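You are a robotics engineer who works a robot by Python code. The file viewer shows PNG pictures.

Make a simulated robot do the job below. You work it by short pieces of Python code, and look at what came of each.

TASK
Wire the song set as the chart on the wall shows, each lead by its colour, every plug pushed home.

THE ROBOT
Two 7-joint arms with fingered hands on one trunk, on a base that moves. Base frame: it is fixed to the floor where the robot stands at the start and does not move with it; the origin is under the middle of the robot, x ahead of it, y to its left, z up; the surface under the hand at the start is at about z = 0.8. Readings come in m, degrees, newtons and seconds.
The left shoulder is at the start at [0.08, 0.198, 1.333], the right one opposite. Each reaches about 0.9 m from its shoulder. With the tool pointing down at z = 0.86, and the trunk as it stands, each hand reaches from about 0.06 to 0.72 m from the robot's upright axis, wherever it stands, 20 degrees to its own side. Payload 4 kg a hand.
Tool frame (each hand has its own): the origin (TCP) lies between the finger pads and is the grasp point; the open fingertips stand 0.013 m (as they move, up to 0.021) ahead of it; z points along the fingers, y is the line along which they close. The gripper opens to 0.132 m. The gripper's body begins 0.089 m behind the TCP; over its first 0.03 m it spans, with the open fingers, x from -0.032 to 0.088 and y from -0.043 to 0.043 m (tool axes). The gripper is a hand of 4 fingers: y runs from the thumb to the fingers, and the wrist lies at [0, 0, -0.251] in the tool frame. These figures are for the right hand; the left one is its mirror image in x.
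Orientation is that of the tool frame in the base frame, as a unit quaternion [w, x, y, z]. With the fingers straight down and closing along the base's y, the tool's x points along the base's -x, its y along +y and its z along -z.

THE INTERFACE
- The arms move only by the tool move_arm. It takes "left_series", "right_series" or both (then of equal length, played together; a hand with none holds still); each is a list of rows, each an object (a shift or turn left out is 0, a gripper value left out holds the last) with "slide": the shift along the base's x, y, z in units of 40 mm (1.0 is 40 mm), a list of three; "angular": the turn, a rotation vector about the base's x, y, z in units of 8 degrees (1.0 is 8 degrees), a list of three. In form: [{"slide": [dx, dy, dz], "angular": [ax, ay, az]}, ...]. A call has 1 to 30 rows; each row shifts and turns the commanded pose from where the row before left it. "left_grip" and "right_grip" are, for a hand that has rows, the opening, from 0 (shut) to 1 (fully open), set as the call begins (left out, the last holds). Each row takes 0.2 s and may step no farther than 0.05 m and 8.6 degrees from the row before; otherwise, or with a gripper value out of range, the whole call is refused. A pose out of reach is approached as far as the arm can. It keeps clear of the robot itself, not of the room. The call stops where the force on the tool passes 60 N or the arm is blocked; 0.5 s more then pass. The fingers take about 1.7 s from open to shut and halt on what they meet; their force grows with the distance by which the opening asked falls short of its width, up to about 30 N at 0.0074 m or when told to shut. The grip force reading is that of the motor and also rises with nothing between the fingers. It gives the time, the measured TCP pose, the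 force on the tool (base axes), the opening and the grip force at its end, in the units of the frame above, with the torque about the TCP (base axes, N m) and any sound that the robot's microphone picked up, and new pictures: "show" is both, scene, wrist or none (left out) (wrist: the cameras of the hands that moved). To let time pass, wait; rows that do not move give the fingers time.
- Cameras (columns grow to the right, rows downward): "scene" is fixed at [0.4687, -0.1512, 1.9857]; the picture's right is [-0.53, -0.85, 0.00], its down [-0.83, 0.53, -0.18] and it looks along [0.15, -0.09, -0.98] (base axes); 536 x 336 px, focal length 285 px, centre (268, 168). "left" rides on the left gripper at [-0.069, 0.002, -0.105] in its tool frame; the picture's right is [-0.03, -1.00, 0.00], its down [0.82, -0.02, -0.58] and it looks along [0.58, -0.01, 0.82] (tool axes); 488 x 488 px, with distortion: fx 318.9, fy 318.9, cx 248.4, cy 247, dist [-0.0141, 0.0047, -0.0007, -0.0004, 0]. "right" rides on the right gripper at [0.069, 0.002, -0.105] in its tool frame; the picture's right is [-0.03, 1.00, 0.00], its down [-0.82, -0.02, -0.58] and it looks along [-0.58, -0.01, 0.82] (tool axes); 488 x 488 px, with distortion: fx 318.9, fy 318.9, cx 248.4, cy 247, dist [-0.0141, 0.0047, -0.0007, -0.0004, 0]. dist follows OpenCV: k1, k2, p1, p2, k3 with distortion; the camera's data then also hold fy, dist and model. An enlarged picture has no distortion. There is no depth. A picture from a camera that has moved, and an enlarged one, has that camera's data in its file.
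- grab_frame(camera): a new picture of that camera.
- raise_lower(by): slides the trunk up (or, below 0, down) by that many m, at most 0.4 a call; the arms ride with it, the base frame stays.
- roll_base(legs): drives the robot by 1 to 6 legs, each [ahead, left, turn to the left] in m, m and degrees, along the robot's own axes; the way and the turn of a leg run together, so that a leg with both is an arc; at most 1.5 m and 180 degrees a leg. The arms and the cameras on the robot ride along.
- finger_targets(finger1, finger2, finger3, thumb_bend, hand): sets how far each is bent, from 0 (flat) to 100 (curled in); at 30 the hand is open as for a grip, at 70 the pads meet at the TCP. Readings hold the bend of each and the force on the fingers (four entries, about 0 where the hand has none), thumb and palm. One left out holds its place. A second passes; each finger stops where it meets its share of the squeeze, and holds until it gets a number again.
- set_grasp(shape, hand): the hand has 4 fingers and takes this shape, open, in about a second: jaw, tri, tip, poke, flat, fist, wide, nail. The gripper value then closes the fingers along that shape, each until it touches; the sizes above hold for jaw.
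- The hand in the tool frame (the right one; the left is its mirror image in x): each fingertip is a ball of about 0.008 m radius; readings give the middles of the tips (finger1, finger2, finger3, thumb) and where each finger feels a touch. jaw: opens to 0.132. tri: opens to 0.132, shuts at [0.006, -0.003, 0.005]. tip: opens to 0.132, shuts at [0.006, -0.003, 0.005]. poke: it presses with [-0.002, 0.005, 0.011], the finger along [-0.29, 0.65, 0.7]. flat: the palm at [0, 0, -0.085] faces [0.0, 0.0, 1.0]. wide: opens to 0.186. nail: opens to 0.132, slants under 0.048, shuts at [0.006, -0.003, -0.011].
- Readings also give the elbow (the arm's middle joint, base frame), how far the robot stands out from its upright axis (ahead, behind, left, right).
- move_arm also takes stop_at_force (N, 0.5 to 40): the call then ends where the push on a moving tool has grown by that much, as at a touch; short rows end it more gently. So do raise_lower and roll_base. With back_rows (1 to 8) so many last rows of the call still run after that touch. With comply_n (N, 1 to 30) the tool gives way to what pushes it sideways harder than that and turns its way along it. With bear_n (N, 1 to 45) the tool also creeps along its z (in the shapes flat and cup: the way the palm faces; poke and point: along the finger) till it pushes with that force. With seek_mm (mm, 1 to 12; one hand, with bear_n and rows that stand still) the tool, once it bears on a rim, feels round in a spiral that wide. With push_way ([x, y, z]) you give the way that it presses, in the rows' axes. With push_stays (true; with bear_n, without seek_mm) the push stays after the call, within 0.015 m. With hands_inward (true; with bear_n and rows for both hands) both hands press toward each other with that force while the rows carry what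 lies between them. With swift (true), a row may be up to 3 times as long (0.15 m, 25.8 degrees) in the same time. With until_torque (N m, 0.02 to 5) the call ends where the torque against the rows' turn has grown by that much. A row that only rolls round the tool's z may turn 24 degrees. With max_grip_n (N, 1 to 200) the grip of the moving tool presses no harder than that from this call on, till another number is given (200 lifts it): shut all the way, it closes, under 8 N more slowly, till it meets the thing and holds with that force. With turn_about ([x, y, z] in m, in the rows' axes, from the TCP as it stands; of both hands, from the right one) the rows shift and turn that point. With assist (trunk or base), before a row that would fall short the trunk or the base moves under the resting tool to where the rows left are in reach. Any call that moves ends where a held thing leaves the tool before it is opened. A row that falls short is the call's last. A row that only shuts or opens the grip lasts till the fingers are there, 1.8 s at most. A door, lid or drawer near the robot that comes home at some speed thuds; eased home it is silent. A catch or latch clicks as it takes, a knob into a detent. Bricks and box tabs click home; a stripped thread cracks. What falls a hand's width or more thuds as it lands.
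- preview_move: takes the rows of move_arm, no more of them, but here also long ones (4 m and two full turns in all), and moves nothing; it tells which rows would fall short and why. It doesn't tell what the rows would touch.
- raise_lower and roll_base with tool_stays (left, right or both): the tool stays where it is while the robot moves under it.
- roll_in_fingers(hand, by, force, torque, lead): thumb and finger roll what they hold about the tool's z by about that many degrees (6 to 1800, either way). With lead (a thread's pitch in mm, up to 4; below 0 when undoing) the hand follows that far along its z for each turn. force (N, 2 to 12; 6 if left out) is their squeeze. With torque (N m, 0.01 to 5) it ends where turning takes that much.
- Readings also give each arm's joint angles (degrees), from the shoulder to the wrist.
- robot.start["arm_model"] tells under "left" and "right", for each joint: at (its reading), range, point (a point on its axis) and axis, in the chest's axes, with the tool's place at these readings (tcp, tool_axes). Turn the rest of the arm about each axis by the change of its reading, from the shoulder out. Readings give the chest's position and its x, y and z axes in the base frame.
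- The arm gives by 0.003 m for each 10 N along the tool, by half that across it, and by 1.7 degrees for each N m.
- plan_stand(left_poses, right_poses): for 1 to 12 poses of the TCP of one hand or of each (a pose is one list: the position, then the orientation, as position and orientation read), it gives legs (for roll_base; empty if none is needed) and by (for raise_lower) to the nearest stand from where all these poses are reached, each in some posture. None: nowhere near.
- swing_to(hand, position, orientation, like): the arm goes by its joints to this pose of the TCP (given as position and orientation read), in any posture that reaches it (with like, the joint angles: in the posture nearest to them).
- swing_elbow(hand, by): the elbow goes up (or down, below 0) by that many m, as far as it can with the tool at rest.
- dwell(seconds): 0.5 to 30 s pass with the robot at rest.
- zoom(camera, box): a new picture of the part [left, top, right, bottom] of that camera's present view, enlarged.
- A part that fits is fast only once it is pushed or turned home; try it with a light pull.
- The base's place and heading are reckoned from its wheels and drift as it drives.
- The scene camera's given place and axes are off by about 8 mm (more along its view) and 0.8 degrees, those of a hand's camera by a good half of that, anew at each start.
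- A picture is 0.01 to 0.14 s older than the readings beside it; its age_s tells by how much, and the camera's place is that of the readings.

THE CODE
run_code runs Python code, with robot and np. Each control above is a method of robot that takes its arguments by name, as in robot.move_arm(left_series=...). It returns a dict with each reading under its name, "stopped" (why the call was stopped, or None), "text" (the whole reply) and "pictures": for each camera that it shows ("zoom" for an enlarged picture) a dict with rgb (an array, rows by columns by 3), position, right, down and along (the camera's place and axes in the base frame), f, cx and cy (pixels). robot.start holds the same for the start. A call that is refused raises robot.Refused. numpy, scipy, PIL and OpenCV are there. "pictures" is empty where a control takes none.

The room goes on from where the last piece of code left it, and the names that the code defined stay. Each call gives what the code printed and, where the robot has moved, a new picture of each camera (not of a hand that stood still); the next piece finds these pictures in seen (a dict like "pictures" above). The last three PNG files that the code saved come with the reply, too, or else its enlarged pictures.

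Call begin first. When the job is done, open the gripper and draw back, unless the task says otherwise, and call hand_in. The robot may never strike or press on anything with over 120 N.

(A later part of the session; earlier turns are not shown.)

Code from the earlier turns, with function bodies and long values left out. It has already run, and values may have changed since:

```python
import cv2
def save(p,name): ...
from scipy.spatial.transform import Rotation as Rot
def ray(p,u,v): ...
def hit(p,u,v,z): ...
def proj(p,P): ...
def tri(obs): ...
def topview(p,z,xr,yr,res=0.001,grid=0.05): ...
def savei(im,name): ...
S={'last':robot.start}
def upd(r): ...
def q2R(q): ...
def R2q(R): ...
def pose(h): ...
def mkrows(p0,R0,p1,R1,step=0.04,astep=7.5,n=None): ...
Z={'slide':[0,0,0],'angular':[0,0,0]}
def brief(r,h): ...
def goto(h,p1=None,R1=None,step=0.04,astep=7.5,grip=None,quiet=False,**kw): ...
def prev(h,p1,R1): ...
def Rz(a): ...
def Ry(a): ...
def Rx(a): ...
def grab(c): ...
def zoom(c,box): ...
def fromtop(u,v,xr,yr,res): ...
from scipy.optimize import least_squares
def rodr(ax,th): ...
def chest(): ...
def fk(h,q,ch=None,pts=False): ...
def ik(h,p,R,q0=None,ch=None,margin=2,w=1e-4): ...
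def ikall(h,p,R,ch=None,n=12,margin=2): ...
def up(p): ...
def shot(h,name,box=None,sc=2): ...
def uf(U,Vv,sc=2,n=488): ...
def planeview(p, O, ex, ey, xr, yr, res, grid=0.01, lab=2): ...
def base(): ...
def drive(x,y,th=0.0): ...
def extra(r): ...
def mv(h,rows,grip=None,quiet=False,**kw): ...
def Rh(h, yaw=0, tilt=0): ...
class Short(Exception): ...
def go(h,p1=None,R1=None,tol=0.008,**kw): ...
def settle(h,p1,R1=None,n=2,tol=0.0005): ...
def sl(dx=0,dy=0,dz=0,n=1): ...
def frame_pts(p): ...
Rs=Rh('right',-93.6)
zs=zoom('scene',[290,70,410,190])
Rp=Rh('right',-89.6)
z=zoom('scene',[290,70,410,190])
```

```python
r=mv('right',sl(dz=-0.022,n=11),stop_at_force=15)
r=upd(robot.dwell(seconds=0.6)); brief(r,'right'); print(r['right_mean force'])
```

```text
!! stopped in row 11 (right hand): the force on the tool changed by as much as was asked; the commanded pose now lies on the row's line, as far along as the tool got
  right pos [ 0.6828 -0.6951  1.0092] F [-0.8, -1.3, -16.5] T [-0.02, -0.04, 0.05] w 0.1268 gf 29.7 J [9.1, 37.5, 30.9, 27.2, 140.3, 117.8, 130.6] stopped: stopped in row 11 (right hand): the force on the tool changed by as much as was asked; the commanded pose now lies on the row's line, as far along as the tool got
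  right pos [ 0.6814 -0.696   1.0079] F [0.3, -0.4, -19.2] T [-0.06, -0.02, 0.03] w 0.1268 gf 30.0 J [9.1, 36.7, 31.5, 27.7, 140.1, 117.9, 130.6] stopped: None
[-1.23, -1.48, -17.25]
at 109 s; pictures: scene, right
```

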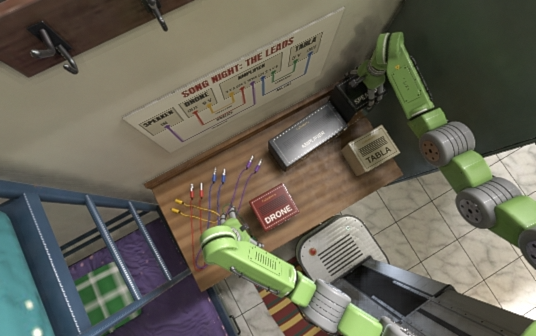

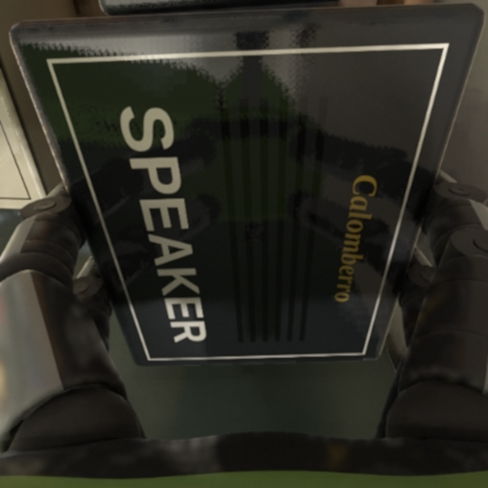

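```python
for i in range(4):
    r=mv('right',sl(dz=-0.002,n=1)+[Z]*3); print(r['right_mean force'])
    if r['right_mean force'][2]>-3: break
```

```text
right pos [ 0.6809 -0.6954  1.0087] F [-2.2, -1.2, -15.1] T [0.0, 0.02, 0.01] w 0.1268 gf 30.4 J [9.1, 37.3, 30.9, 27.5, 140.4, 117.6, 130.8] stopped: None
[-1.87, -1.34, -15.06]
  right pos [ 0.6811 -0.6952  1.0088] F [-3.5, -3.2, -10.6] T [0.05, 0.08, 0.04] w 0.1268 gf 29.6 J [9.1, 37.7, 30.5, 27.3, 140.5, 117.3, 130.9] stopped: None
[-2.79, -2.98, -11.45]
  right pos [ 0.6808 -0.6958  1.0085] F [-3.6, -4.2, -8.9] T [0.08, 0.11, 0.1] w 0.1268 gf 30.5 J [9.2, 37.8, 30.3, 27.4, 140.7, 117.1, 130.9] stopped: None
[-3.96, -3.51, -8.64]
  right pos [ 0.6821 -0.6973  1.0089] F [-5.1, -4.6, -4.0] T [0.13, 0.19, 0.08] w 0.1268 gf 30.4 J [9.2, 38.3, 29.6, 27.1, 141.0, 116.7, 131.1] stopped: None
[-4.98, -4.63, -4.45]
at 113 s; pictures: scene
```

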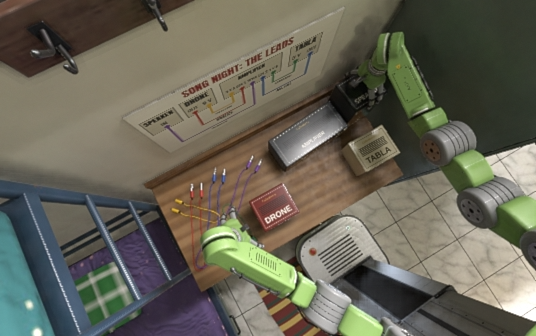

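```python
for i in range(7):
    F=np.array(r['right_mean force']); T=np.array(r['right_ft_torque'])
    d=np.clip(F*0.0003,-0.0015,0.0015)
    rows=[{'slide':[float(a) for a in d/0.04],'angular':[float(a) for a in np.clip(T*1.5,-0.4,0.4)/8]}]+[Z]*3
    r=mv('right',rows,quiet=True); print(r['right_position'],r['right_orientation'],r['right_mean force'],r['right_ft_torque'])
    if np.linalg.norm(r['right_mean force'])<1.5: break
print(frame_pts(grab('right')))
```

```text
[0.682, -0.6973, 1.0085] [-0.001, 0.701, 0.713, 0.003] [-3.65, -3.04, -4.53] [0.04, -0.18, -0.03]
[0.6816, -0.6973, 1.0084] [0.0, 0.701, 0.713, 0.004] [1.45, -1.63, 0.77] [0.05, 0.2, -0.01]
[0.6811, -0.6976, 1.0082] [-0.001, 0.701, 0.713, 0.003] [2.81, 0.38, 0.73] [0.06, -0.23, -0.02]
[0.6812, -0.6975, 1.0082] [-0.001, 0.701, 0.713, 0.003] [1.42, -0.09, 2.88] [0.04, 0.04, 0.0]
[0.6812, -0.6975, 1.0082] [-0.001, 0.701, 0.713, 0.003] [1.33, -0.75, 2.44] [0.06, -0.07, 0.01]
[0.6812, -0.6975, 1.0082] [-0.001, 0.701, 0.713, 0.003] [2.04, -1.14, 2.49] [0.06, -0.04, -0.01]
[0.6812, -0.6976, 1.0082] [-0.001, 0.701, 0.713, 0.003] [0.43, 0.32, 0.88] [0.05, -0.08, 0.04]
[np.float64(56.66), np.float64(46.97), np.float64(358.13), np.float64(354.1)]
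at 119 s; pictures: scene
```

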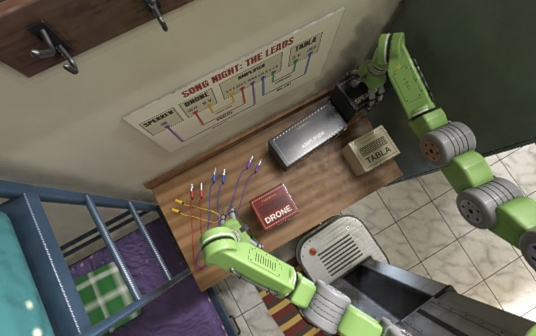

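```python
spk_park_tcp=pose('right')[0].copy()
r=mv('right',[Z]*4,grip=0.14/0.186); print(r['right_finger forces'],r['right_fingertips'])
r=upd(robot.dwell(seconds=1.0)); print(r['right_finger forces'],r['right_mean force']); extra(r)
print(frame_pts(grab('right')))
if max(r['right_finger forces'])<1:
    r=mv('right',[Z]*2,grip=0.15/0.186)
    go('right',[0.675,-0.695,1.09],Rp,step=0.02)
z=zoom('scene',[290,70,410,190]); savei(cv2.resize(z['rgb'],None,fx=2,fy=2,interpolation=cv2.INTER_CUBIC),'b.png')
```

```text
right pos [ 0.6823 -0.6984  1.0109] F [0.0, -1.3, -0.4] T [-0.03, -0.02, 0.0] w 0.1409 gf 0.0 J [9.8, 37.8, 30.0, 27.8, 141.4, 117.3, 130.2] stopped: None
[0.0, 0.0, 0.1, 0.0, 0.1, 0.0] [[0.0179, 0.0783, 0.0026], [-0.0186, 0.0779, 0.0027], [-0.0182, -0.0776, 0.0034], [0.0188, -0.0779, 0.0027]]
[0.1, 0.0, 0.0, 0.0, 0.0, 0.1] [-0.04, -0.2, -0.12]
[np.float64(53.9), np.float64(42.86), np.float64(353.58), np.float64(358.43)]
  right pos [ 0.6821 -0.6985  1.0108] F [0.6, 0.4, -0.3] T [-0.03, 0.03, -0.02] w 0.1487 gf 0.2 J [9.8, 37.7, 30.1, 27.9, 141.4, 117.3, 130.2] stopped: None
  right pos [ 0.6751 -0.6963  1.079 ] F [0.6, -0.4, 0.0] T [0.01, 0.01, 0.01] w 0.1488 gf 0.2 J [9.3, 35.4, 41.5, 28.3, 131.1, 132.7, 121.6] stopped: None
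   err mm [  0.1  -1.3 -11. ] deg 0.18
Traceback (most recent call last):
  File "code34", line 8, in <module>
    go('right',[0.675,-0.695,1.09],Rp,step=0.02)
    ~~^^^^^^^^^^^^^^^^^^^^^^^^^^^^^^^^^^^^^^^^^^
  File "code20", line 7, in go
    raise Short('%s short/stopped: %s'%(h,r['stopped']))
Short: right short/stopped: None
at 126 s; pictures: scene, right
```

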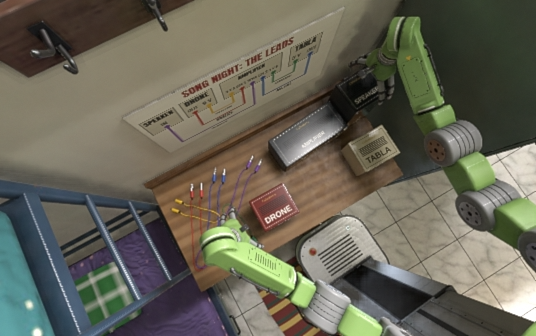

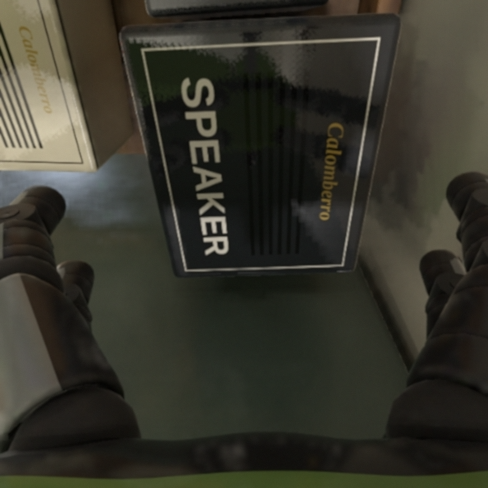

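```python
go('right',[0.53,-0.55,1.08],Rh('right',-60),tol=0.02)
r=upd(robot.set_grasp(shape='jaw',hand='right'))
go('right',[0.47,-0.47,1.0],Rh('right',0,10),tol=0.02)
W=[shot('right','a.png')]
go('right',[0.50,-0.40,0.96],Rh('right',0,10),tol=0.02)
W.append(shot('right','b.png'))
go('right',[0.50,-0.52,0.99],Rh('right',0,10),tol=0.02)
W.append(shot('right','c.png'))
```

```text
right pos [ 0.5281 -0.5488  1.0805] F [0.1, 0.4, 0.1] T [0.0, -0.02, 0.01] w 0.1488 gf 0.0 J [-7.4, -13.2, 83.5, 43.6, 117.7, 150.5, 95.6] stopped: None
   err mm [-1.9  1.2  0.5] deg 0.3
  right pos [ 0.4712 -0.4691  1.0007] F [-0.4, -0.6, 0.0] T [0.01, -0.03, 0.0] w 0.1316 gf 0.1 J [-22.8, -34.5, 77.3, 64.3, 134.2, 121.1, 70.6] stopped: None
   err mm [1.2 0.9 0.7] deg 0.38
  right pos [ 0.5011 -0.3997  0.9603] F [-1.0, 0.3, -0.4] T [-0.02, -0.01, 0.0] w 0.1316 gf 0.1 J [-29.8, -17.2, 65.0, 54.6, 137.2, 114.8, 80.9] stopped: None
   err mm [1.1 0.3 0.3] deg 0.55
  right pos [ 0.4979 -0.5228  0.9906] F [-0.2, -0.3, -0.4] T [0.0, -0.03, 0.0] w 0.1316 gf 0.1 J [-13.0, -30.9, 74.0, 64.2, 136.7, 120.3, 61.7] stopped: None
   err mm [-2.1 -2.8  0.6] deg 0.15
at 134 s; pictures: scene, right, a.png, b.png, c.png
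```

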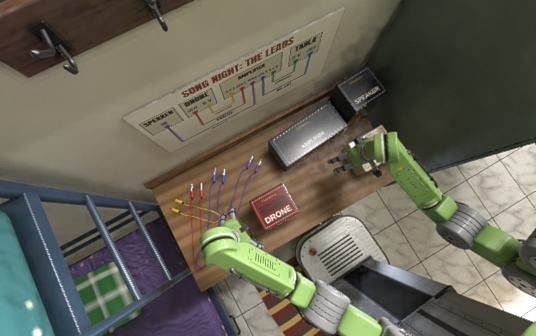

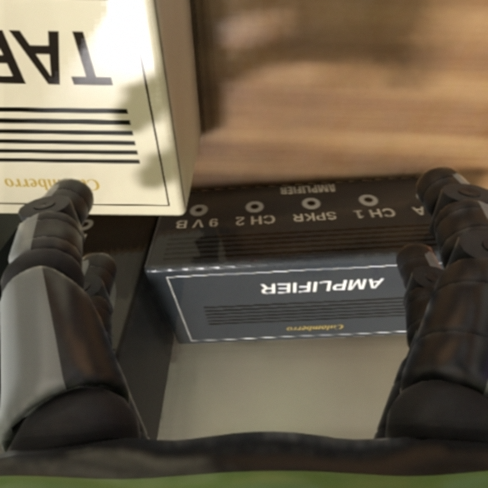

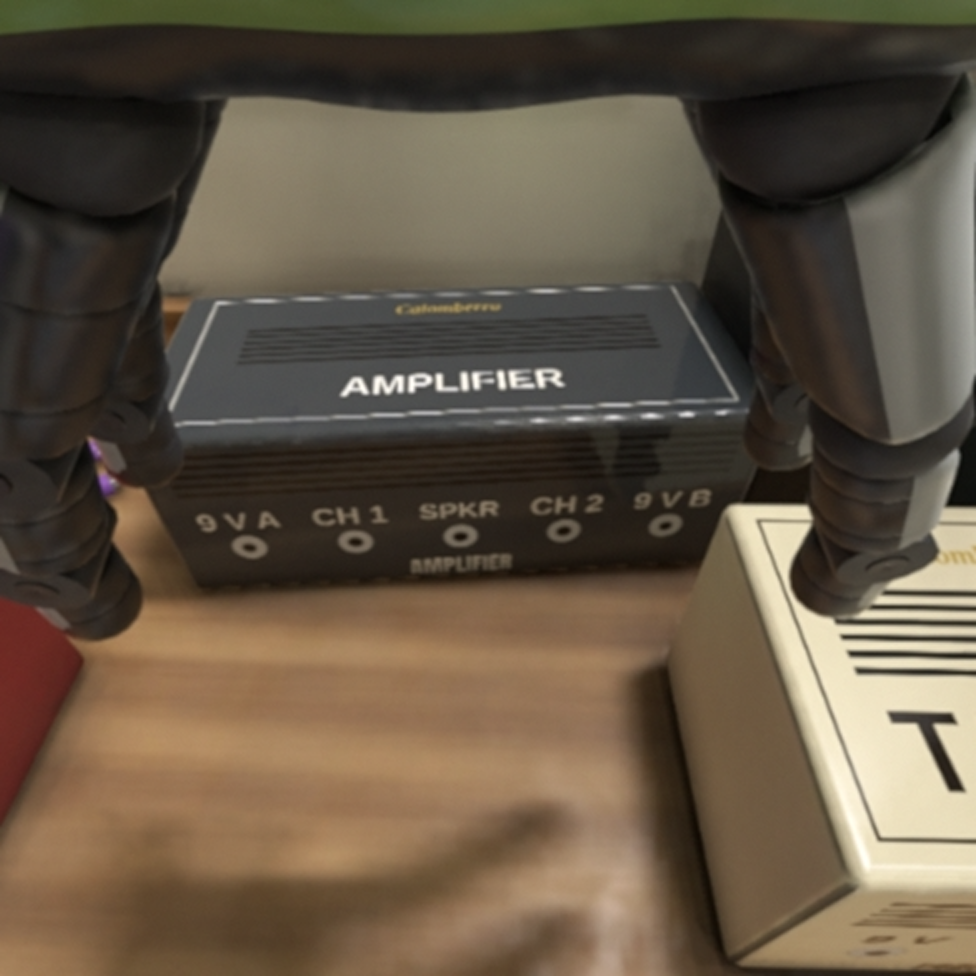

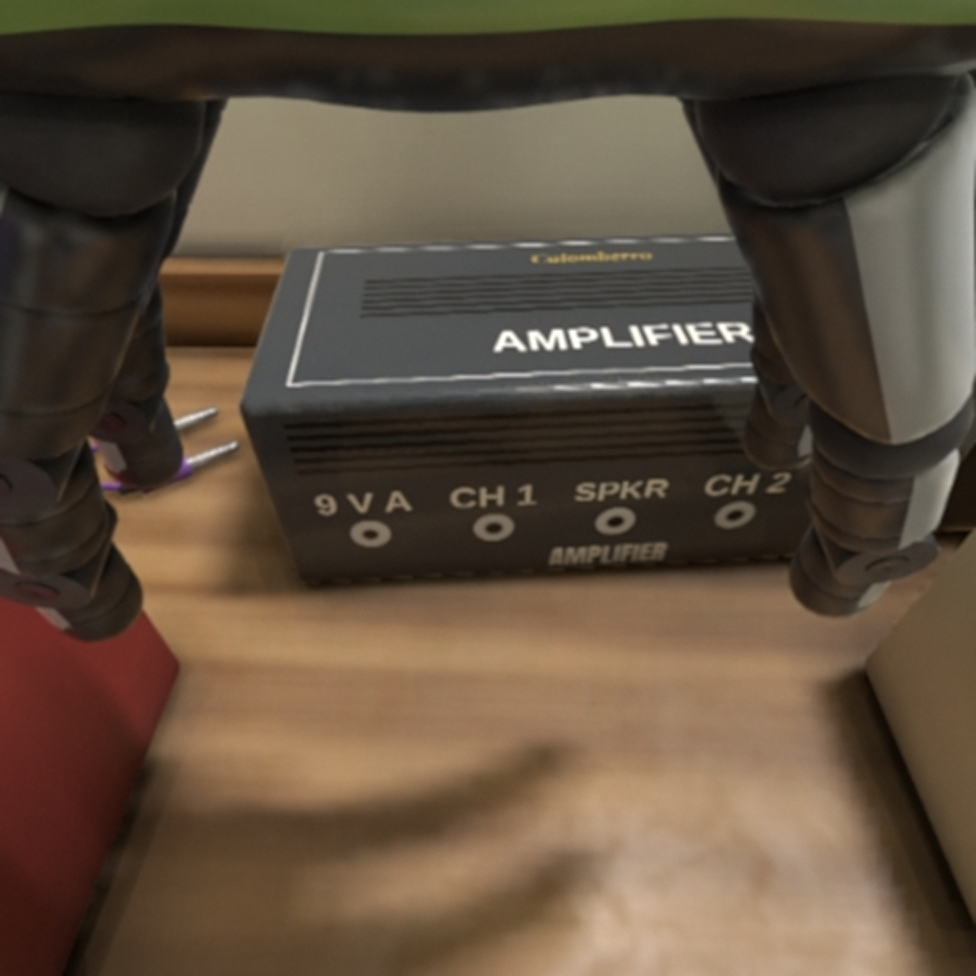

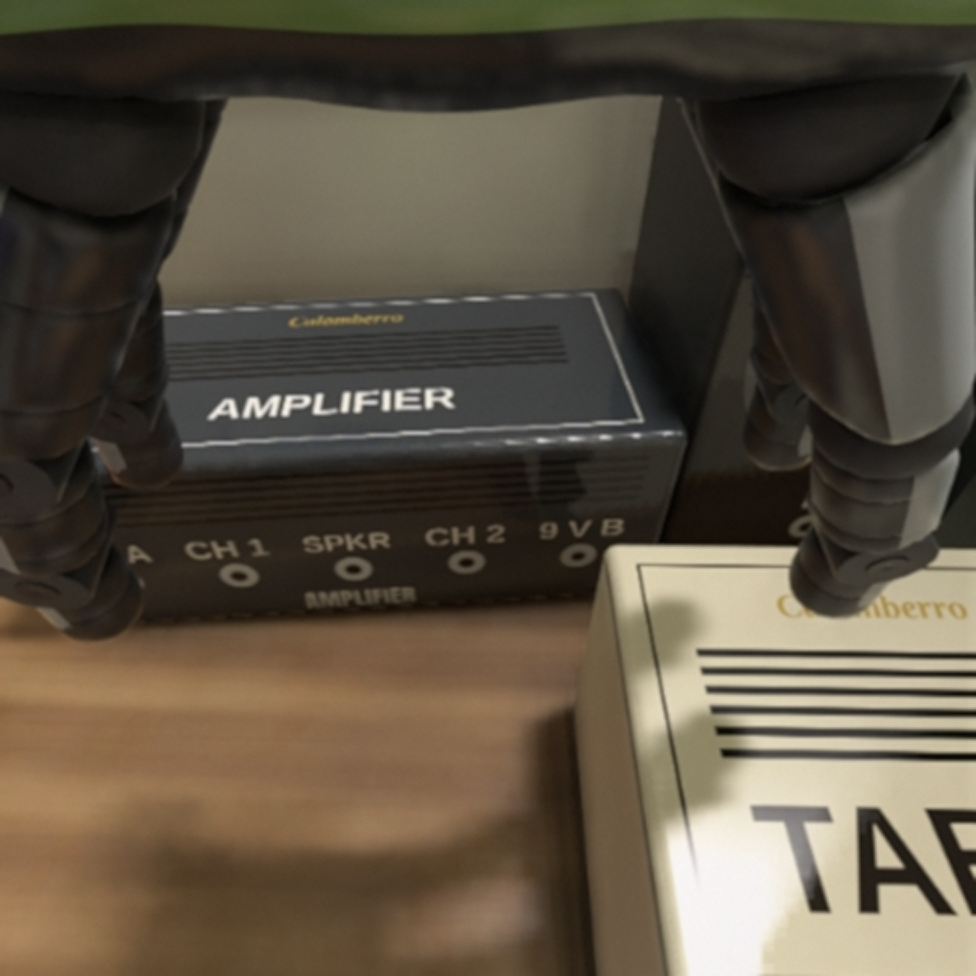

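```python
AN=['9VA','CH1','SPKR','CH2','9VB']
o={'9VA':{0:(250,546),1:(371,533)},'CH1':{0:(356,541),1:(494,527),2:(239,575)},'SPKR':{0:(461,536),1:(615,521),2:(354,568)},'CH2':{0:(563,530),1:(735,515),2:(466,562)},'9VB':{0:(665,525),2:(578,555)}}
SK={}
for k,ob in o.items():
    X,e=tri([(W[i],*uf(*uv)) for i,uv in ob.items()]); SK[k]=X; print(k,np.round(X,4),np.array(e).tolist())
def face_axes(yaw): # inward normal, left
    return Rz(yaw).apply([1,0,0]),Rz(yaw).apply([0,1,0])
def ringfind(p,X,yaw,search=0.010,res=0.00025,show=False):
    n,l=face_axes(yaw); H=search+0.012
    im=planeview(p,X,-l,[0,0,1],(-H,H),(-H,H),res,grid=0)
    g=cv2.cvtColor(im,cv2.COLOR_RGB2GRAY).astype(np.float32)
    k=int(0.0105/res); yy,xx=np.mgrid[-k:k+1,-k:k+1]*res; rr=np.hypot(xx,yy)
    T=((rr>0.0038)&(rr<0.0085)).astype(np.float32); T=cv2.GaussianBlur(T,(0,0),0.0008/res)
    M=cv2.matchTemplate(g,T,cv2.TM_CCOEFF_NORMED); _,mx,_,(j,i)=cv2.minMaxLoc(M)
    def sub(a,b,c): return 0.5*(a-c)/(a-2*b+c) if (a-2*b+c)!=0 else 0
    dj=sub(*M[i,j-1:j+2]) if 0<j<M.shape[1]-1 else 0; di=sub(*M[i-1:i+2,j]) if 0<i<M.shape[0]-1 else 0
    P=X+(-l)*(-H+(j+dj+k)*res)+np.array([0,0,1])*(H-(i+di+k)*res)
    return proj(p,P)[0],mx,P,im
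d=SK['9VB']-SK['9VA']; ampyaw=np.degrees(np.arctan2(d[0],-d[1])); print('amp yaw',ampyaw)
views=[([0.47,-0.46,0.97],25,5,0),([0.47,-0.47,0.98],-25,5,0),([0.46,-0.44,0.93],0,25,0),([0.50,-0.44,0.95],0,0,15),([0.50,-0.46,0.99],0,0,-15),([0.50,-0.43,0.90],0,0,0)]
for p,yw,tl,rl in views:
    go('right',p,Rx(rl)*Rh('right',yw,tl),tol=0.02,quiet=True); upd(robot.dwell(seconds=0.5)); W.append(grab('right'))
savei(np.vstack([np.hstack([up(w) for w in W[3:6]]),np.hstack([up(w) for w in W[6:9]])]),'a.png')
```

```text
9VA [ 0.5992 -0.354   0.8353] [[-0.0, -0.3], [0.0, 0.3]]
CH1 [ 0.6026 -0.4085  0.833 ] [[-0.4, -0.6], [0.0, -0.4], [0.4, 1.0]]
SPKR [ 0.6063 -0.4637  0.8314] [[-0.4, -0.4], [0.1, -0.5], [0.4, 0.8]]
CH2 [ 0.6077 -0.5187  0.8326] [[-0.8, -0.6], [0.2, -0.4], [0.7, 1.0]]
9VB [ 0.6154 -0.5763  0.826 ] [[-0.3, -0.7], [0.3, 0.7]]
amp yaw 4.165585456639719
at 145 s; pictures: scene, right, a.png
```

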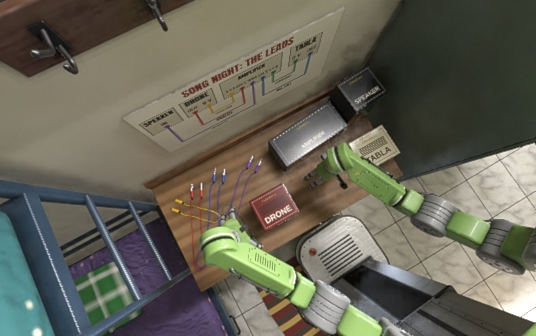

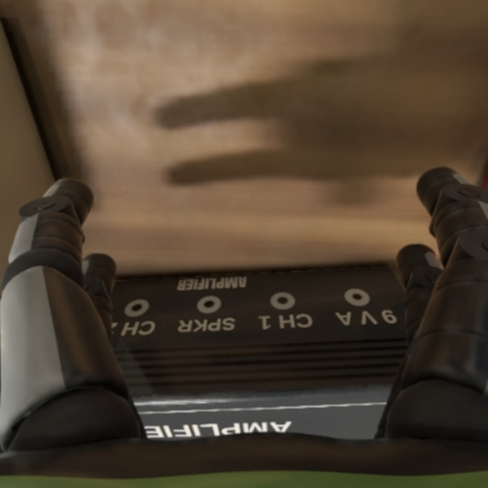

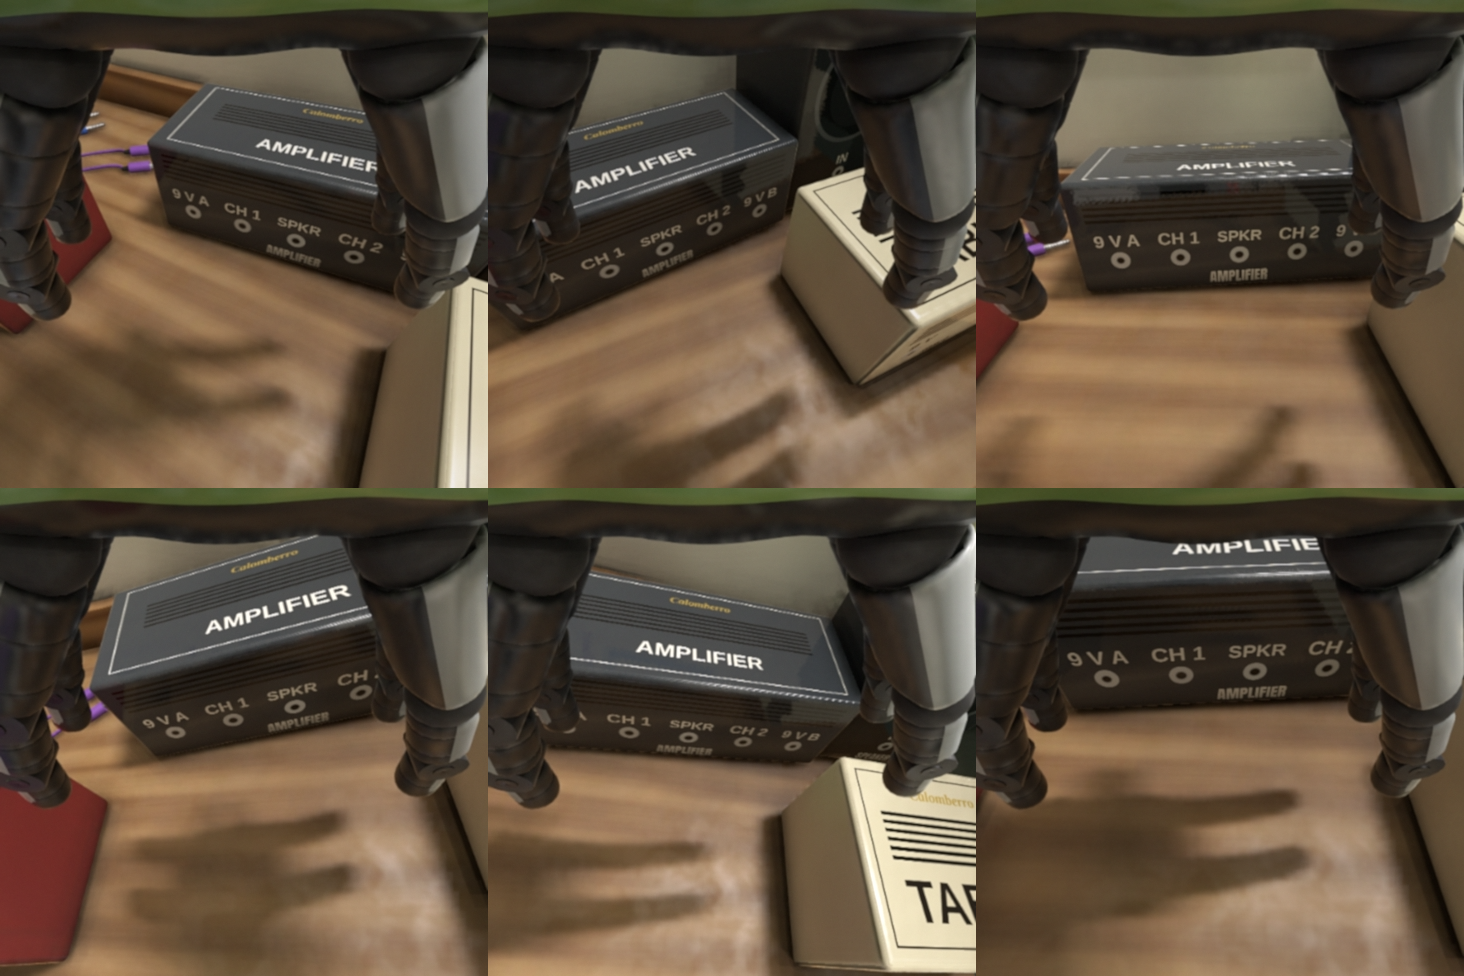

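```python
def corr(p,c):
    B=np.stack([p['right'],p['down'],p['along']],1); B=Rot.from_matrix(B).as_matrix()
    q=dict(p); q['position']=np.array(p['position'])+B@c[3:6]
    B2=B@Rot.from_rotvec(c[:3]).as_matrix(); q['right'],q['down'],q['along']=B2.T
    return q
G={k:np.array([0.599+0.0023*i,-0.354-0.055*i,0.834]) for i,k in enumerate(AN)}
OB=[]
for i,w in enumerate(W):
    for k in AN:
        uv,mx,P,im=ringfind(w,G[k],2.5,search=0.007)
        if mx>0.7: OB.append((i,k,uv))
        print(i,k,round(mx,2),np.round((P-G[k])*1000,1),end=' | ')
    print()
def res(x,OB=OB):
    c=x[:6]; out=[]
    for i,k,uv in OB:
        X=x[6+3*AN.index(k):9+3*AN.index(k)]
        out+=list(proj(corr(W[i],c),X)[0]-uv)
    return np.r_[out,c[:3]/0.008*0.3,c[3:]/0.005*0.3]
x0=np.r_[np.zeros(6),np.concatenate([G[k] for k in AN])]
s=least_squares(res,x0,x_scale=0.001)
print('rms before',np.sqrt(np.mean(res(x0)**2)),'after',np.sqrt(np.mean(s.fun**2)))
print(np.degrees(s.x[:3]),s.x[3:6]*1000); print(s.x[6:].reshape(-1,3).round(4))
for (i,k,uv),e in zip(OB,s.fun[:-6].reshape(-1,2)): print(i,k,e.round(1),end='; ')
cov=np.linalg.inv(s.jac.T@s.jac)*np.mean(s.fun**2); print(np.sqrt(np.diag(cov))[:9]*1000)
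```

```text
0 9VA 0.97 [-0.   0.4  1.3] | 0 CH1 0.96 [-0.   0.8  1.4] | 0 SPKR 0.96 [-0.1  1.1  1.4] | 0 CH2 0.96 [-0.1  1.6  1.4] | 0 9VB 0.96 [-0.1  1.8  1.4] | 
1 9VA 0.98 [-0.   0.4  0.7] | 1 CH1 0.96 [-0.   0.9  0.9] | 1 SPKR 0.96 [-0.1  1.3  1.2] | 1 CH2 0.97 [-0.1  1.7  1.4] | 1 9VB 0.33 [ 0.4 -8.2 -6.8] | 
2 9VA 0.23 [-0.4  8.5 -3.1] | 2 CH1 0.94 [-0.   0.1 -1.2] | 2 SPKR 0.95 [ 0.  -0.2 -1. ] | 2 CH2 0.96 [ 0.  -0.3 -0.7] | 2 9VB 0.96 [ 0.  -0.7 -0.4] | 
3 9VA 0.96 [-0.2  4.5 -3.3] | 3 CH1 0.95 [-0.2  4.1 -3.3] | 3 SPKR 0.95 [-0.2  3.5 -3.4] | 3 CH2 0.96 [-0.1  3.  -3.4] | 3 9VB 0.21 [-0.4  8.5 -8.2] | 
4 9VA 0.42 [ 0.1 -2.3 -7.2] | 4 CH1 0.96 [ 0.1 -1.8 -0. ] | 4 SPKR 0.96 [ 0.1 -1.7  0.2] | 4 CH2 0.96 [ 0.1 -1.6  0.5] | 4 9VB 0.96 [ 0.1 -1.4  0.7] | 
5 9VA 0.98 [-0.   0.1  2.3] | 5 CH1 0.96 [-0.   0.4  2.6] | 5 SPKR 0.97 [-0.   0.6  2.8] | 5 CH2 0.96 [-0.   0.9  3.2] | 5 9VB 0.95 [-0.   1.   3.5] | 
6 9VA 0.96 [-0.2  4.5 -1.7] | 6 CH1 0.94 [-0.2  3.9 -1.5] | 6 SPKR 0.95 [-0.1  3.4 -1.5] | 6 CH2 0.95 [-0.1  2.8 -1.3] | 6 9VB 0.19 [ 0.4 -8.2  8.5] | 
7 9VA 0.45 [ 0.  -1.1 -6.3] | 7 CH1 0.93 [ 0.  -0.3 -4.7] | 7 SPKR 0.94 [ 0.  -1.1 -4.5] | 7 CH2 0.94 [ 0.1 -1.7 -4.2] | 7 9VB 0.95 [ 0.1 -2.2 -4. ] | 
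8 9VA 0.96 [-0.1  1.7 -5.1] | 8 CH1 0.94 [-0.   0.9 -4.9] | 8 SPKR 0.94 [ 0.  -0.  -4.6] | 8 CH2 0.95 [ 0.  -0.8 -4.4] | 8 9VB 0.06 [-0.4  8.5  4.6] | 
rms before 1.9562314499280573 after 0.38614543095791887
[ 1.36170517 -0.95266289  0.68801704] [ -0.46631878   8.3771387  -10.75127536]
[[ 0.5945 -0.3581  0.841 ]
 [ 0.597  -0.4129  0.8402]
 [ 0.5983 -0.4685  0.8404]
 [ 0.5996 -0.5241  0.8408]
 [ 0.6009 -0.5799  0.8405]]
0 9VA [ 0.  -0.6]; 0 CH1 [-0.1 -0.2]; 0 SPKR [-0.2 -0.1]; 0 CH2 [-0.4  0.2]; 0 9VB [-0.6  0. ]; 1 9VA [-0.2 -0.6]; 1 CH1 [ 0.2 -0.3]; 1 SPKR [ 0.2 -0.4]; 1 CH2 [ 0.2 -0.3]; 2 CH1 [0.2 0.2]; 2 SPKR [0.3 0.3]; 2 CH2 [0.3 0.3]; 2 9VB [ 0.3 -0.1]; 3 9VA [0.6 0.4]; 3 CH1 [0.2 0.2]; 3 SPKR [ 0.1 -0.1]; 3 CH2 [ 0.  -0.3]; 4 CH1 [ 0.  -0.6]; 4 SPKR [ 0.1 -0.2]; 4 CH2 [0.  0.1]; 4 9VB [-0.3  0.2]; 5 9VA [-0.2 -0.2]; 5 CH1 [ 0.3 -0.2]; 5 SPKR [0.5 0. ]; 5 CH2 [0.7 0.2]; 5 9VB [ 0.9 -0.2]; 6 9VA [-0.7  0.7]; 6 CH1 [-0.5  0.6]; 6 SPKR [-0.5  0.2]; 6 CH2 [-0.4 -0.2]; 7 CH1 [-0.9 -0.3]; 7 SPKR [-0.7 -0.1]; 7 CH2 [-0.6  0. ]; 7 9VB [-0.5 -0.1]; 8 9VA [0.3 0.4]; 8 CH1 [0.3 0.4]; 8 SPKR [0.2 0.2]; 8 CH2 [0.1 0. ]; [2.46966073 2.2150549  1.48616731 0.73788162 0.8289327  0.4445953
 0.7433312  0.5331467  0.80312018]
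at 145 s; pictures: none, as the robot has not moved
```

```python
cR=s.x[:6].copy()
def tipsW(h):
    p,R=pose(h); return p+R.apply(np.array(S['last'][h+'_fingertips']))
def drawballs(im,p,P,sc,col,rad=0.008,flip=True):
    for X in P:
        d=X-p['position']; D=np.linalg.norm(d); d/=D
        a=np.cross(d,[0.3,0.5,0.8]); a/=np.linalg.norm(a); b=np.cross(d,a)
        t=np.linspace(0,2*np.pi,60); rr=rad/np.sqrt(1-(rad/D)**2)
        uv=proj(p,X+rr*(np.outer(np.cos(t),a)+np.outer(np.sin(t),b)))
        if flip: uv=487-uv
        uv=(uv+.5)*sc-.5
        cv2.polylines(im,[np.round(uv*8).astype(np.int32)],True,col,1,cv2.LINE_AA,3)
FT=[]
for g in (1.0,0.12):
    r=mv('right',[Z]*6,grip=g,quiet=True); T=[tipsW('right')]
    for i in range(5): upd(robot.dwell(seconds=0.5)); T.append(tipsW('right'))
    T=np.mean(T,0); p=grab('right'); FT.append((p,T,pose('right')))
    im=cv2.resize(up(p),None,fx=3,fy=3,interpolation=cv2.INTER_CUBIC)
    drawballs(im,p,T,3,(255,0,0)); drawballs(im,corr(p,cR),T,3,(0,255,0))
    savei(im[500:1100],'a.png' if g==1 else 'b.png')
```

```text
at 155 s; pictures: scene, right, a.png, b.png
```

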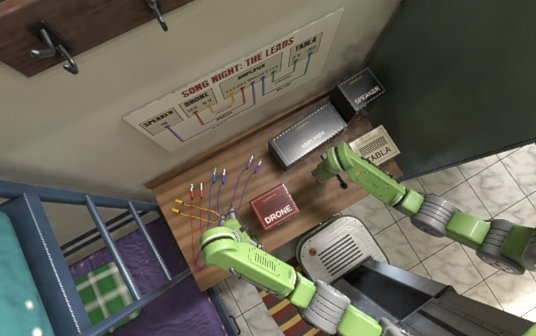

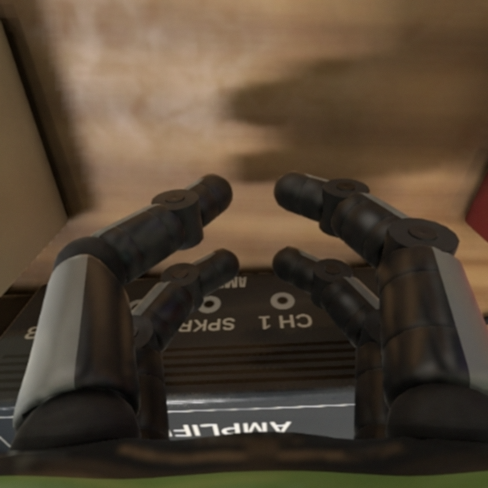

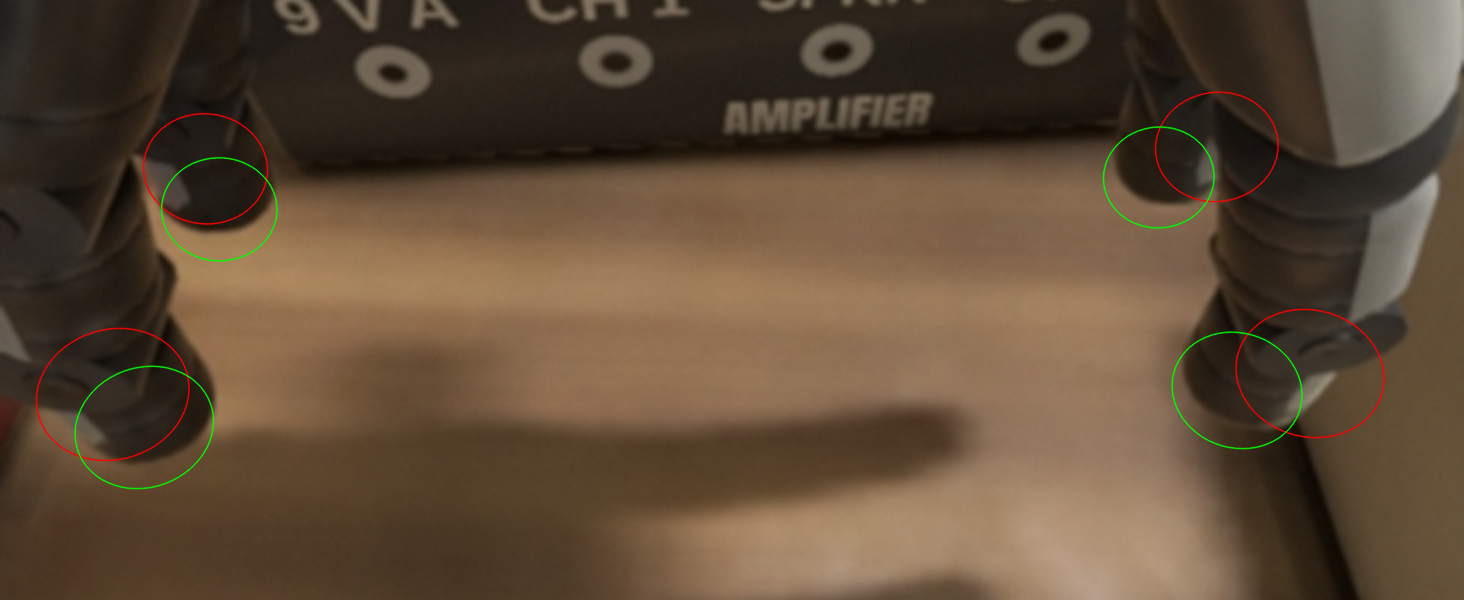

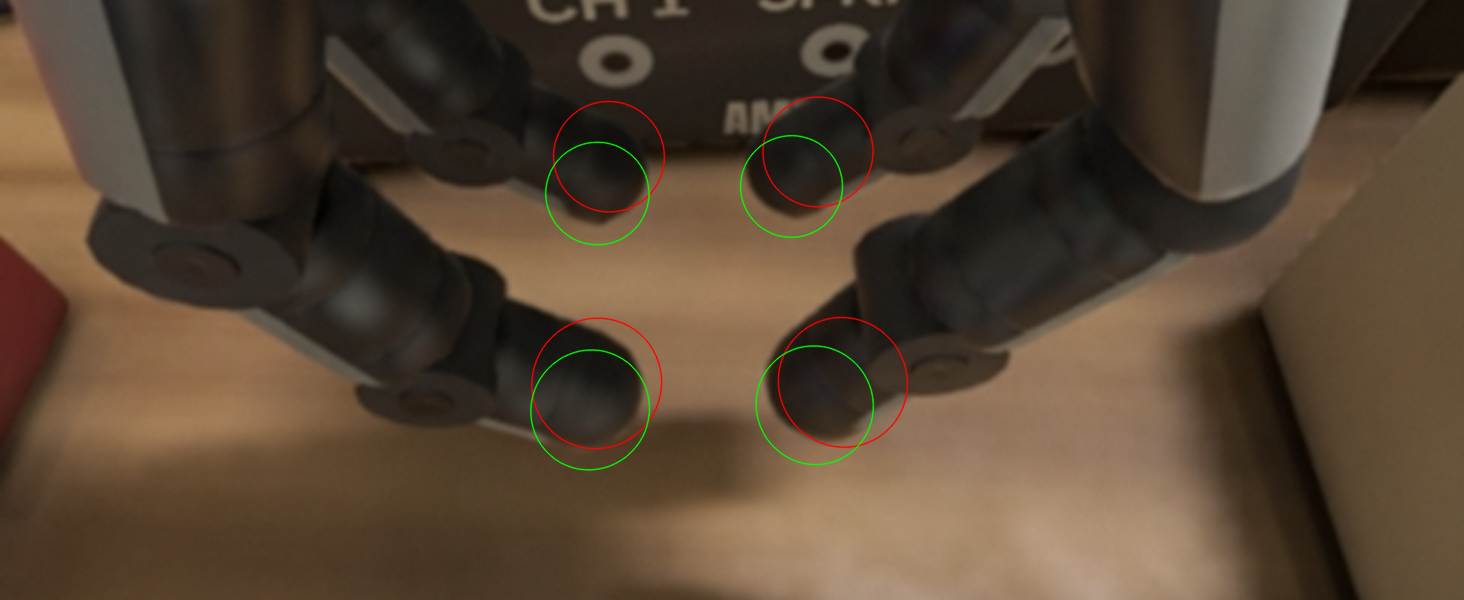

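```python
print(np.round(FT[0][2][1].inv().apply(FT[0][1]-FT[0][2][0]),4)); print(np.round(FT[1][2][1].inv().apply(FT[1][1]-FT[1][2][0]),4))
# order: finger1 (+x,+y: rear-left), finger2 (front-left), finger3 (front-right), thumb (rear-right)
FO=[[(145,400),(215,179),(1173,152),(1249,366)],[(583,387),(596,171),(799,165),(826,379)]]
FO=[[uf(u,v+500,3) for u,v in f] for f in FO]
def res2(x,OB,wt=0.5):
    out=list(res(x,OB))
    for (p,T,_),f in zip(FT,FO): out+=list(wt*(proj(corr(p,x[:6]),T)-np.array(f)).ravel())
    return np.array(out)
for name,ob in (('all',OB),('late',[o for o in OB if o[0]>=3])):
  for wt in (0,0.5):
    s=least_squares(res2,x0,x_scale=0.001,args=(ob,wt))
    n=2*len(ob)
    print(name,wt,'rms',np.sqrt(np.mean(s.fun[:n]**2)).round(2),np.degrees(s.x[:3]).round(2),(s.x[3:6]*1000).round(1)); print(s.x[6:].reshape(-1,3).round(4).tolist()); print((res2(s.x,ob,1)[-16:]).round(1))
```

```text
[[ 0.0182  0.0747  0.0043]
 [-0.0177  0.0739  0.0052]
 [-0.0175 -0.0734  0.0043]
 [ 0.0182 -0.0742  0.0058]]
[[ 0.0177  0.0154  0.0051]
 [-0.0179  0.0153  0.0045]
 [-0.0183 -0.0151  0.0048]
 [ 0.018  -0.0152  0.0057]]
all 0 rms 0.37 [ 1.36 -0.95  0.69] [ -0.5   8.4 -10.8]
[[0.5945, -0.3581, 0.841], [0.597, -0.4129, 0.8402], [0.5983, -0.4685, 0.8404], [0.5996, -0.5241, 0.8408], [0.6009, -0.5799, 0.8405]]
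[ -0.3  -8.7  -1.7 -10.    5.3  -8.4   4.7  -7.8  -2.4  -7.3  -0.4  -7.4
   2.7  -7.    4.   -8.4]
all 0.5 rms 0.52 [ 0.93 -0.81  0.53] [-0.2  3.8 -9.3]
[[0.5928, -0.3573, 0.8391], [0.5957, -0.412, 0.838], [0.5973, -0.4675, 0.8382], [0.5988, -0.5229, 0.8385], [0.6001, -0.5784, 0.8388]]
[ 0.8 -0.1 -1.6 -2.1  2.2 -1.4  0.9 -0.5 -3.1  0.8 -1.4  0.2  1.1  0.3
  2.3 -0.6]
late 0 rms 0.37 [ 1.29 -0.65  0.39] [-1.6  7.8 -9.9]
[[0.5928, -0.3583, 0.8416], [0.5961, -0.4127, 0.8405], [0.5977, -0.468, 0.8408], [0.5995, -0.5232, 0.8411], [0.6003, -0.5785, 0.8416]]
[ 2.1 -7.1 -0.3 -8.3  4.8 -8.3  4.4 -8.4 -0.6 -6.5  0.6 -6.4  3.3 -6.3
  5.3 -8.1]
late 0.5 rms 0.52 [ 0.79 -0.72  0.36] [-0.4  3.4 -8.8]
[[0.5913, -0.3577, 0.8402], [0.5948, -0.4119, 0.8391], [0.5966, -0.467, 0.8392], [0.5985, -0.5222, 0.8394], [0.5998, -0.5774, 0.8402]]
[ 1.6  0.5 -1.3 -1.5  1.6 -1.7  0.3 -1.1 -2.8  0.9 -1.4  0.4  0.9  0.3
  2.3 -0.7]
at 155 s; pictures: none, as the robot has not moved
```

```python
s=least_squares(res2,x0,x_scale=0.001,args=(OB,0.5)); CAL={'right':s.x[:6].copy(),'left':np.zeros(6),'scene':np.zeros(6)}
SK={k:s.x[6+3*i:9+3*i].copy() for i,k in enumerate(AN)}
def grab(c): return corr(robot.grab_frame(camera=c)['pictures'][c],CAL[c])
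def zoom(c,box): return corr(robot.zoom(camera=c,box=[int(b) for b in box])['pictures']['zoom'],CAL[c])
go('right',[0.49,-0.45,1.0],Rh('right',0,0),tol=0.02,grip=1)
go('right',[0.478,-0.645,1.0],Rh('right',-93.5,0),tol=0.02)
r=upd(robot.set_grasp(shape='wide',hand='right')); r=mv('right',[Z]*3,grip=0.155/0.186)
pr=grab('right')
savei(topview(pr,0.917,(0.38,0.60),(-0.76,-0.53),0.0003,0.01),'a.png')
```

```text
right pos [ 0.4918 -0.4491  1.0014] F [0.1, -0.6, -0.8] T [-0.02, 0.05, -0.01] w 0.089 gf 0.0 J [-21.8, -14.6, 66.2, 57.2, 126.5, 139.3, 58.8] stopped: None
   err mm [1.8 0.9 1.4] deg 0.32
  right pos [ 0.4757 -0.6458  0.9985] F [0.8, 0.4, 0.4] T [-0.01, -0.01, -0.02] w 0.1311 gf 0.1 J [6.5, -19.1, 57.3, 75.2, 118.1, 150.0, 115.0] stopped: None
   err mm [-2.3 -0.8 -1.5] deg 0.31
  right pos [ 0.4758 -0.6455  0.9984] F [0.0, -1.1, 0.5] T [0.0, 0.02, 0.0] w 0.153 gf 0.0 J [6.6, -19.1, 57.3, 75.3, 118.1, 150.1, 115.0] stopped: None
at 162 s; pictures: scene, right, a.png
```

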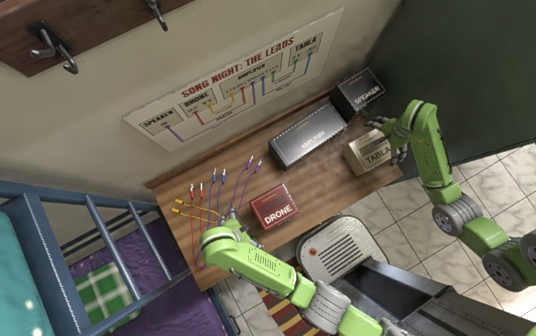

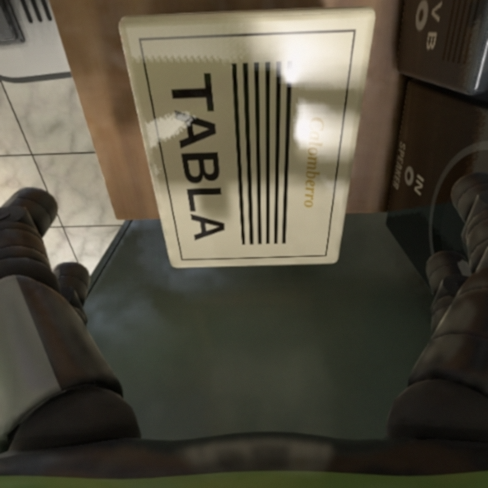

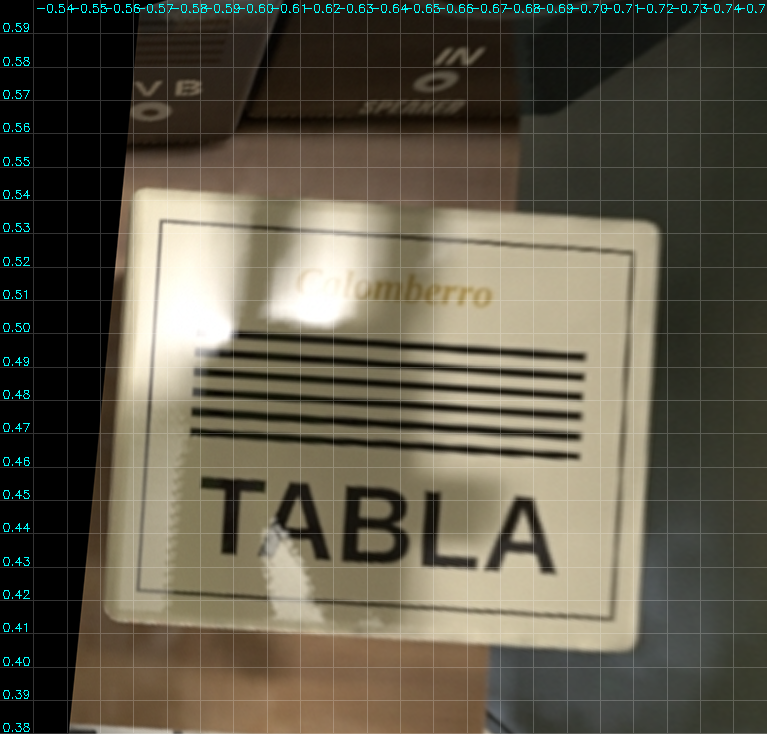

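```python
Rt=Rh('right',-93.7,0)
go('right',[0.474,-0.646,0.94],Rt)
r=goto('right',[0.474,-0.646,0.908],Rt,step=0.012,stop_at_force=6)
settle('right',np.array([0.474,-0.646,0.907]),Rt)
r=mv('right',[Z]*8,grip=0); print(r['right_fingertips'],r['right_finger forces'],r['right_mean force'])
tab_home_tcp=pose('right')[0].copy()
if min(np.array(r['right_finger forces'])[[0,1,2,4]])>15:
    r=mv('right',sl(dz=0.008,n=4)+[Z]*4); print(r['right_mean force'])
```

```text
right pos [ 0.4752 -0.6475  0.9407] F [1.2, 0.7, 0.2] T [0.01, -0.02, -0.01] w 0.153 gf 0.2 J [6.6, -15.0, 43.7, 79.6, 126.7, 138.8, 124.2] stopped: None
   err mm [ 1.2 -1.5  0.7] deg 0.38
  right pos [ 0.4729 -0.6459  0.9072] F [0.2, -0.4, -0.7] T [0.01, 0.0, -0.04] w 0.153 gf 0.1 J [6.7, -13.1, 37.1, 80.1, 132.8, 130.5, 129.9] stopped: None
   err mm [-1.1  0.1 -0.8] deg 0.25
  settled [ 0.4746 -0.6459  0.908 ] err [0.6 0.1 1. ] 0.12
  right pos [ 0.4745 -0.6458  0.9084] F [1.3, -1.4, 1.9] T [0.0, -0.09, -0.01] w 0.1269 gf 21.1 J [6.7, -12.8, 37.1, 79.6, 132.6, 131.0, 129.6] stopped: None
[[0.0179, 0.0716, 0.0049], [-0.0175, 0.0724, 0.0052], [-0.0192, -0.0692, 0.0063], [0.0183, -0.0702, 0.006]] [23.0, 22.5, 21.4, 0.0, 21.5, 0.0] [0.94, 0.03, 0.75]
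  right pos [ 0.4742 -0.6461  0.9095] F [-0.9, -0.6, -15.2] T [0.01, -0.01, 0.0] w 0.126 gf 30.0 J [6.6, -13.1, 37.9, 79.8, 131.8, 132.3, 128.9] stopped: None
[-0.06, -0.07, -15.88]
at 171 s; pictures: scene, right
```

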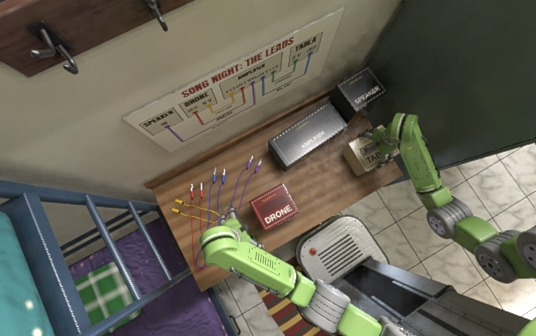

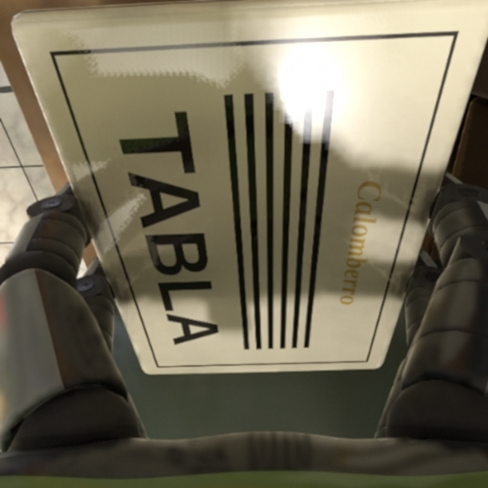

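```python
r=mv('right',sl(dz=0.003,n=2)+[Z]*4); print(r['right_mean force'])
r=mv('right',sl(dx=-0.036,dy=0.001,n=6)+[Z]*2); print(r['right_mean force'])
def setdown(h,maxn=14):
    r=S['last']
    for i in range(maxn):
        F=np.array(r[h+'_mean force'])
        if F[2]>-2 and np.linalg.norm(F[:2])<2.5: break
        d=np.clip(F*np.array([0.00015,0.00015,0.0003]),-0.003,0.003)
        r=mv(h,[{'slide':[float(a) for a in d/0.04],'angular':[0,0,0]}]+[Z]*3,quiet=True); print(r[h+'_position'],r[h+'_mean force'],r[h+'_ft_torque'])
    return r
r=setdown('right')
```

```text
right pos [ 0.4744 -0.644   0.917 ] F [-0.5, 0.7, -16.4] T [0.0, 0.02, -0.01] w 0.126 gf 29.9 J [6.5, -13.7, 39.3, 80.1, 130.4, 134.3, 127.7] stopped: None
[-0.16, 0.09, -15.76]
  right pos [ 0.4378 -0.6454  0.9184] F [-0.1, 0.9, -16.8] T [-0.01, 0.0, -0.07] w 0.126 gf 29.6 J [7.1, -21.1, 40.8, 86.6, 129.6, 135.4, 126.3] stopped: None
[-0.22, 0.32, -15.75]
[0.4369, -0.6447, 0.9155] [0.34, 0.02, -15.91] [0.01, 0.01, 0.0]
[0.4379, -0.6441, 0.9124] [-0.25, 0.31, -15.79] [0.01, 0.0, -0.02]
[0.4384, -0.6439, 0.9098] [0.07, 0.2, -15.97] [0.0, 0.03, 0.0]
[0.4382, -0.6449, 0.9077] [-0.87, 0.13, -13.05] [0.0, -0.03, 0.01]
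[0.4382, -0.6448, 0.9076] [-2.3, -1.37, -4.11] [-0.01, -0.03, 0.0]
[0.4383, -0.6448, 0.9075] [-3.93, -1.79, -1.52] [0.0, 0.01, -0.02]
[0.4381, -0.6448, 0.9075] [0.09, -1.67, 0.16] [-0.01, 0.01, 0.01]
at 181 s; pictures: scene, right
```

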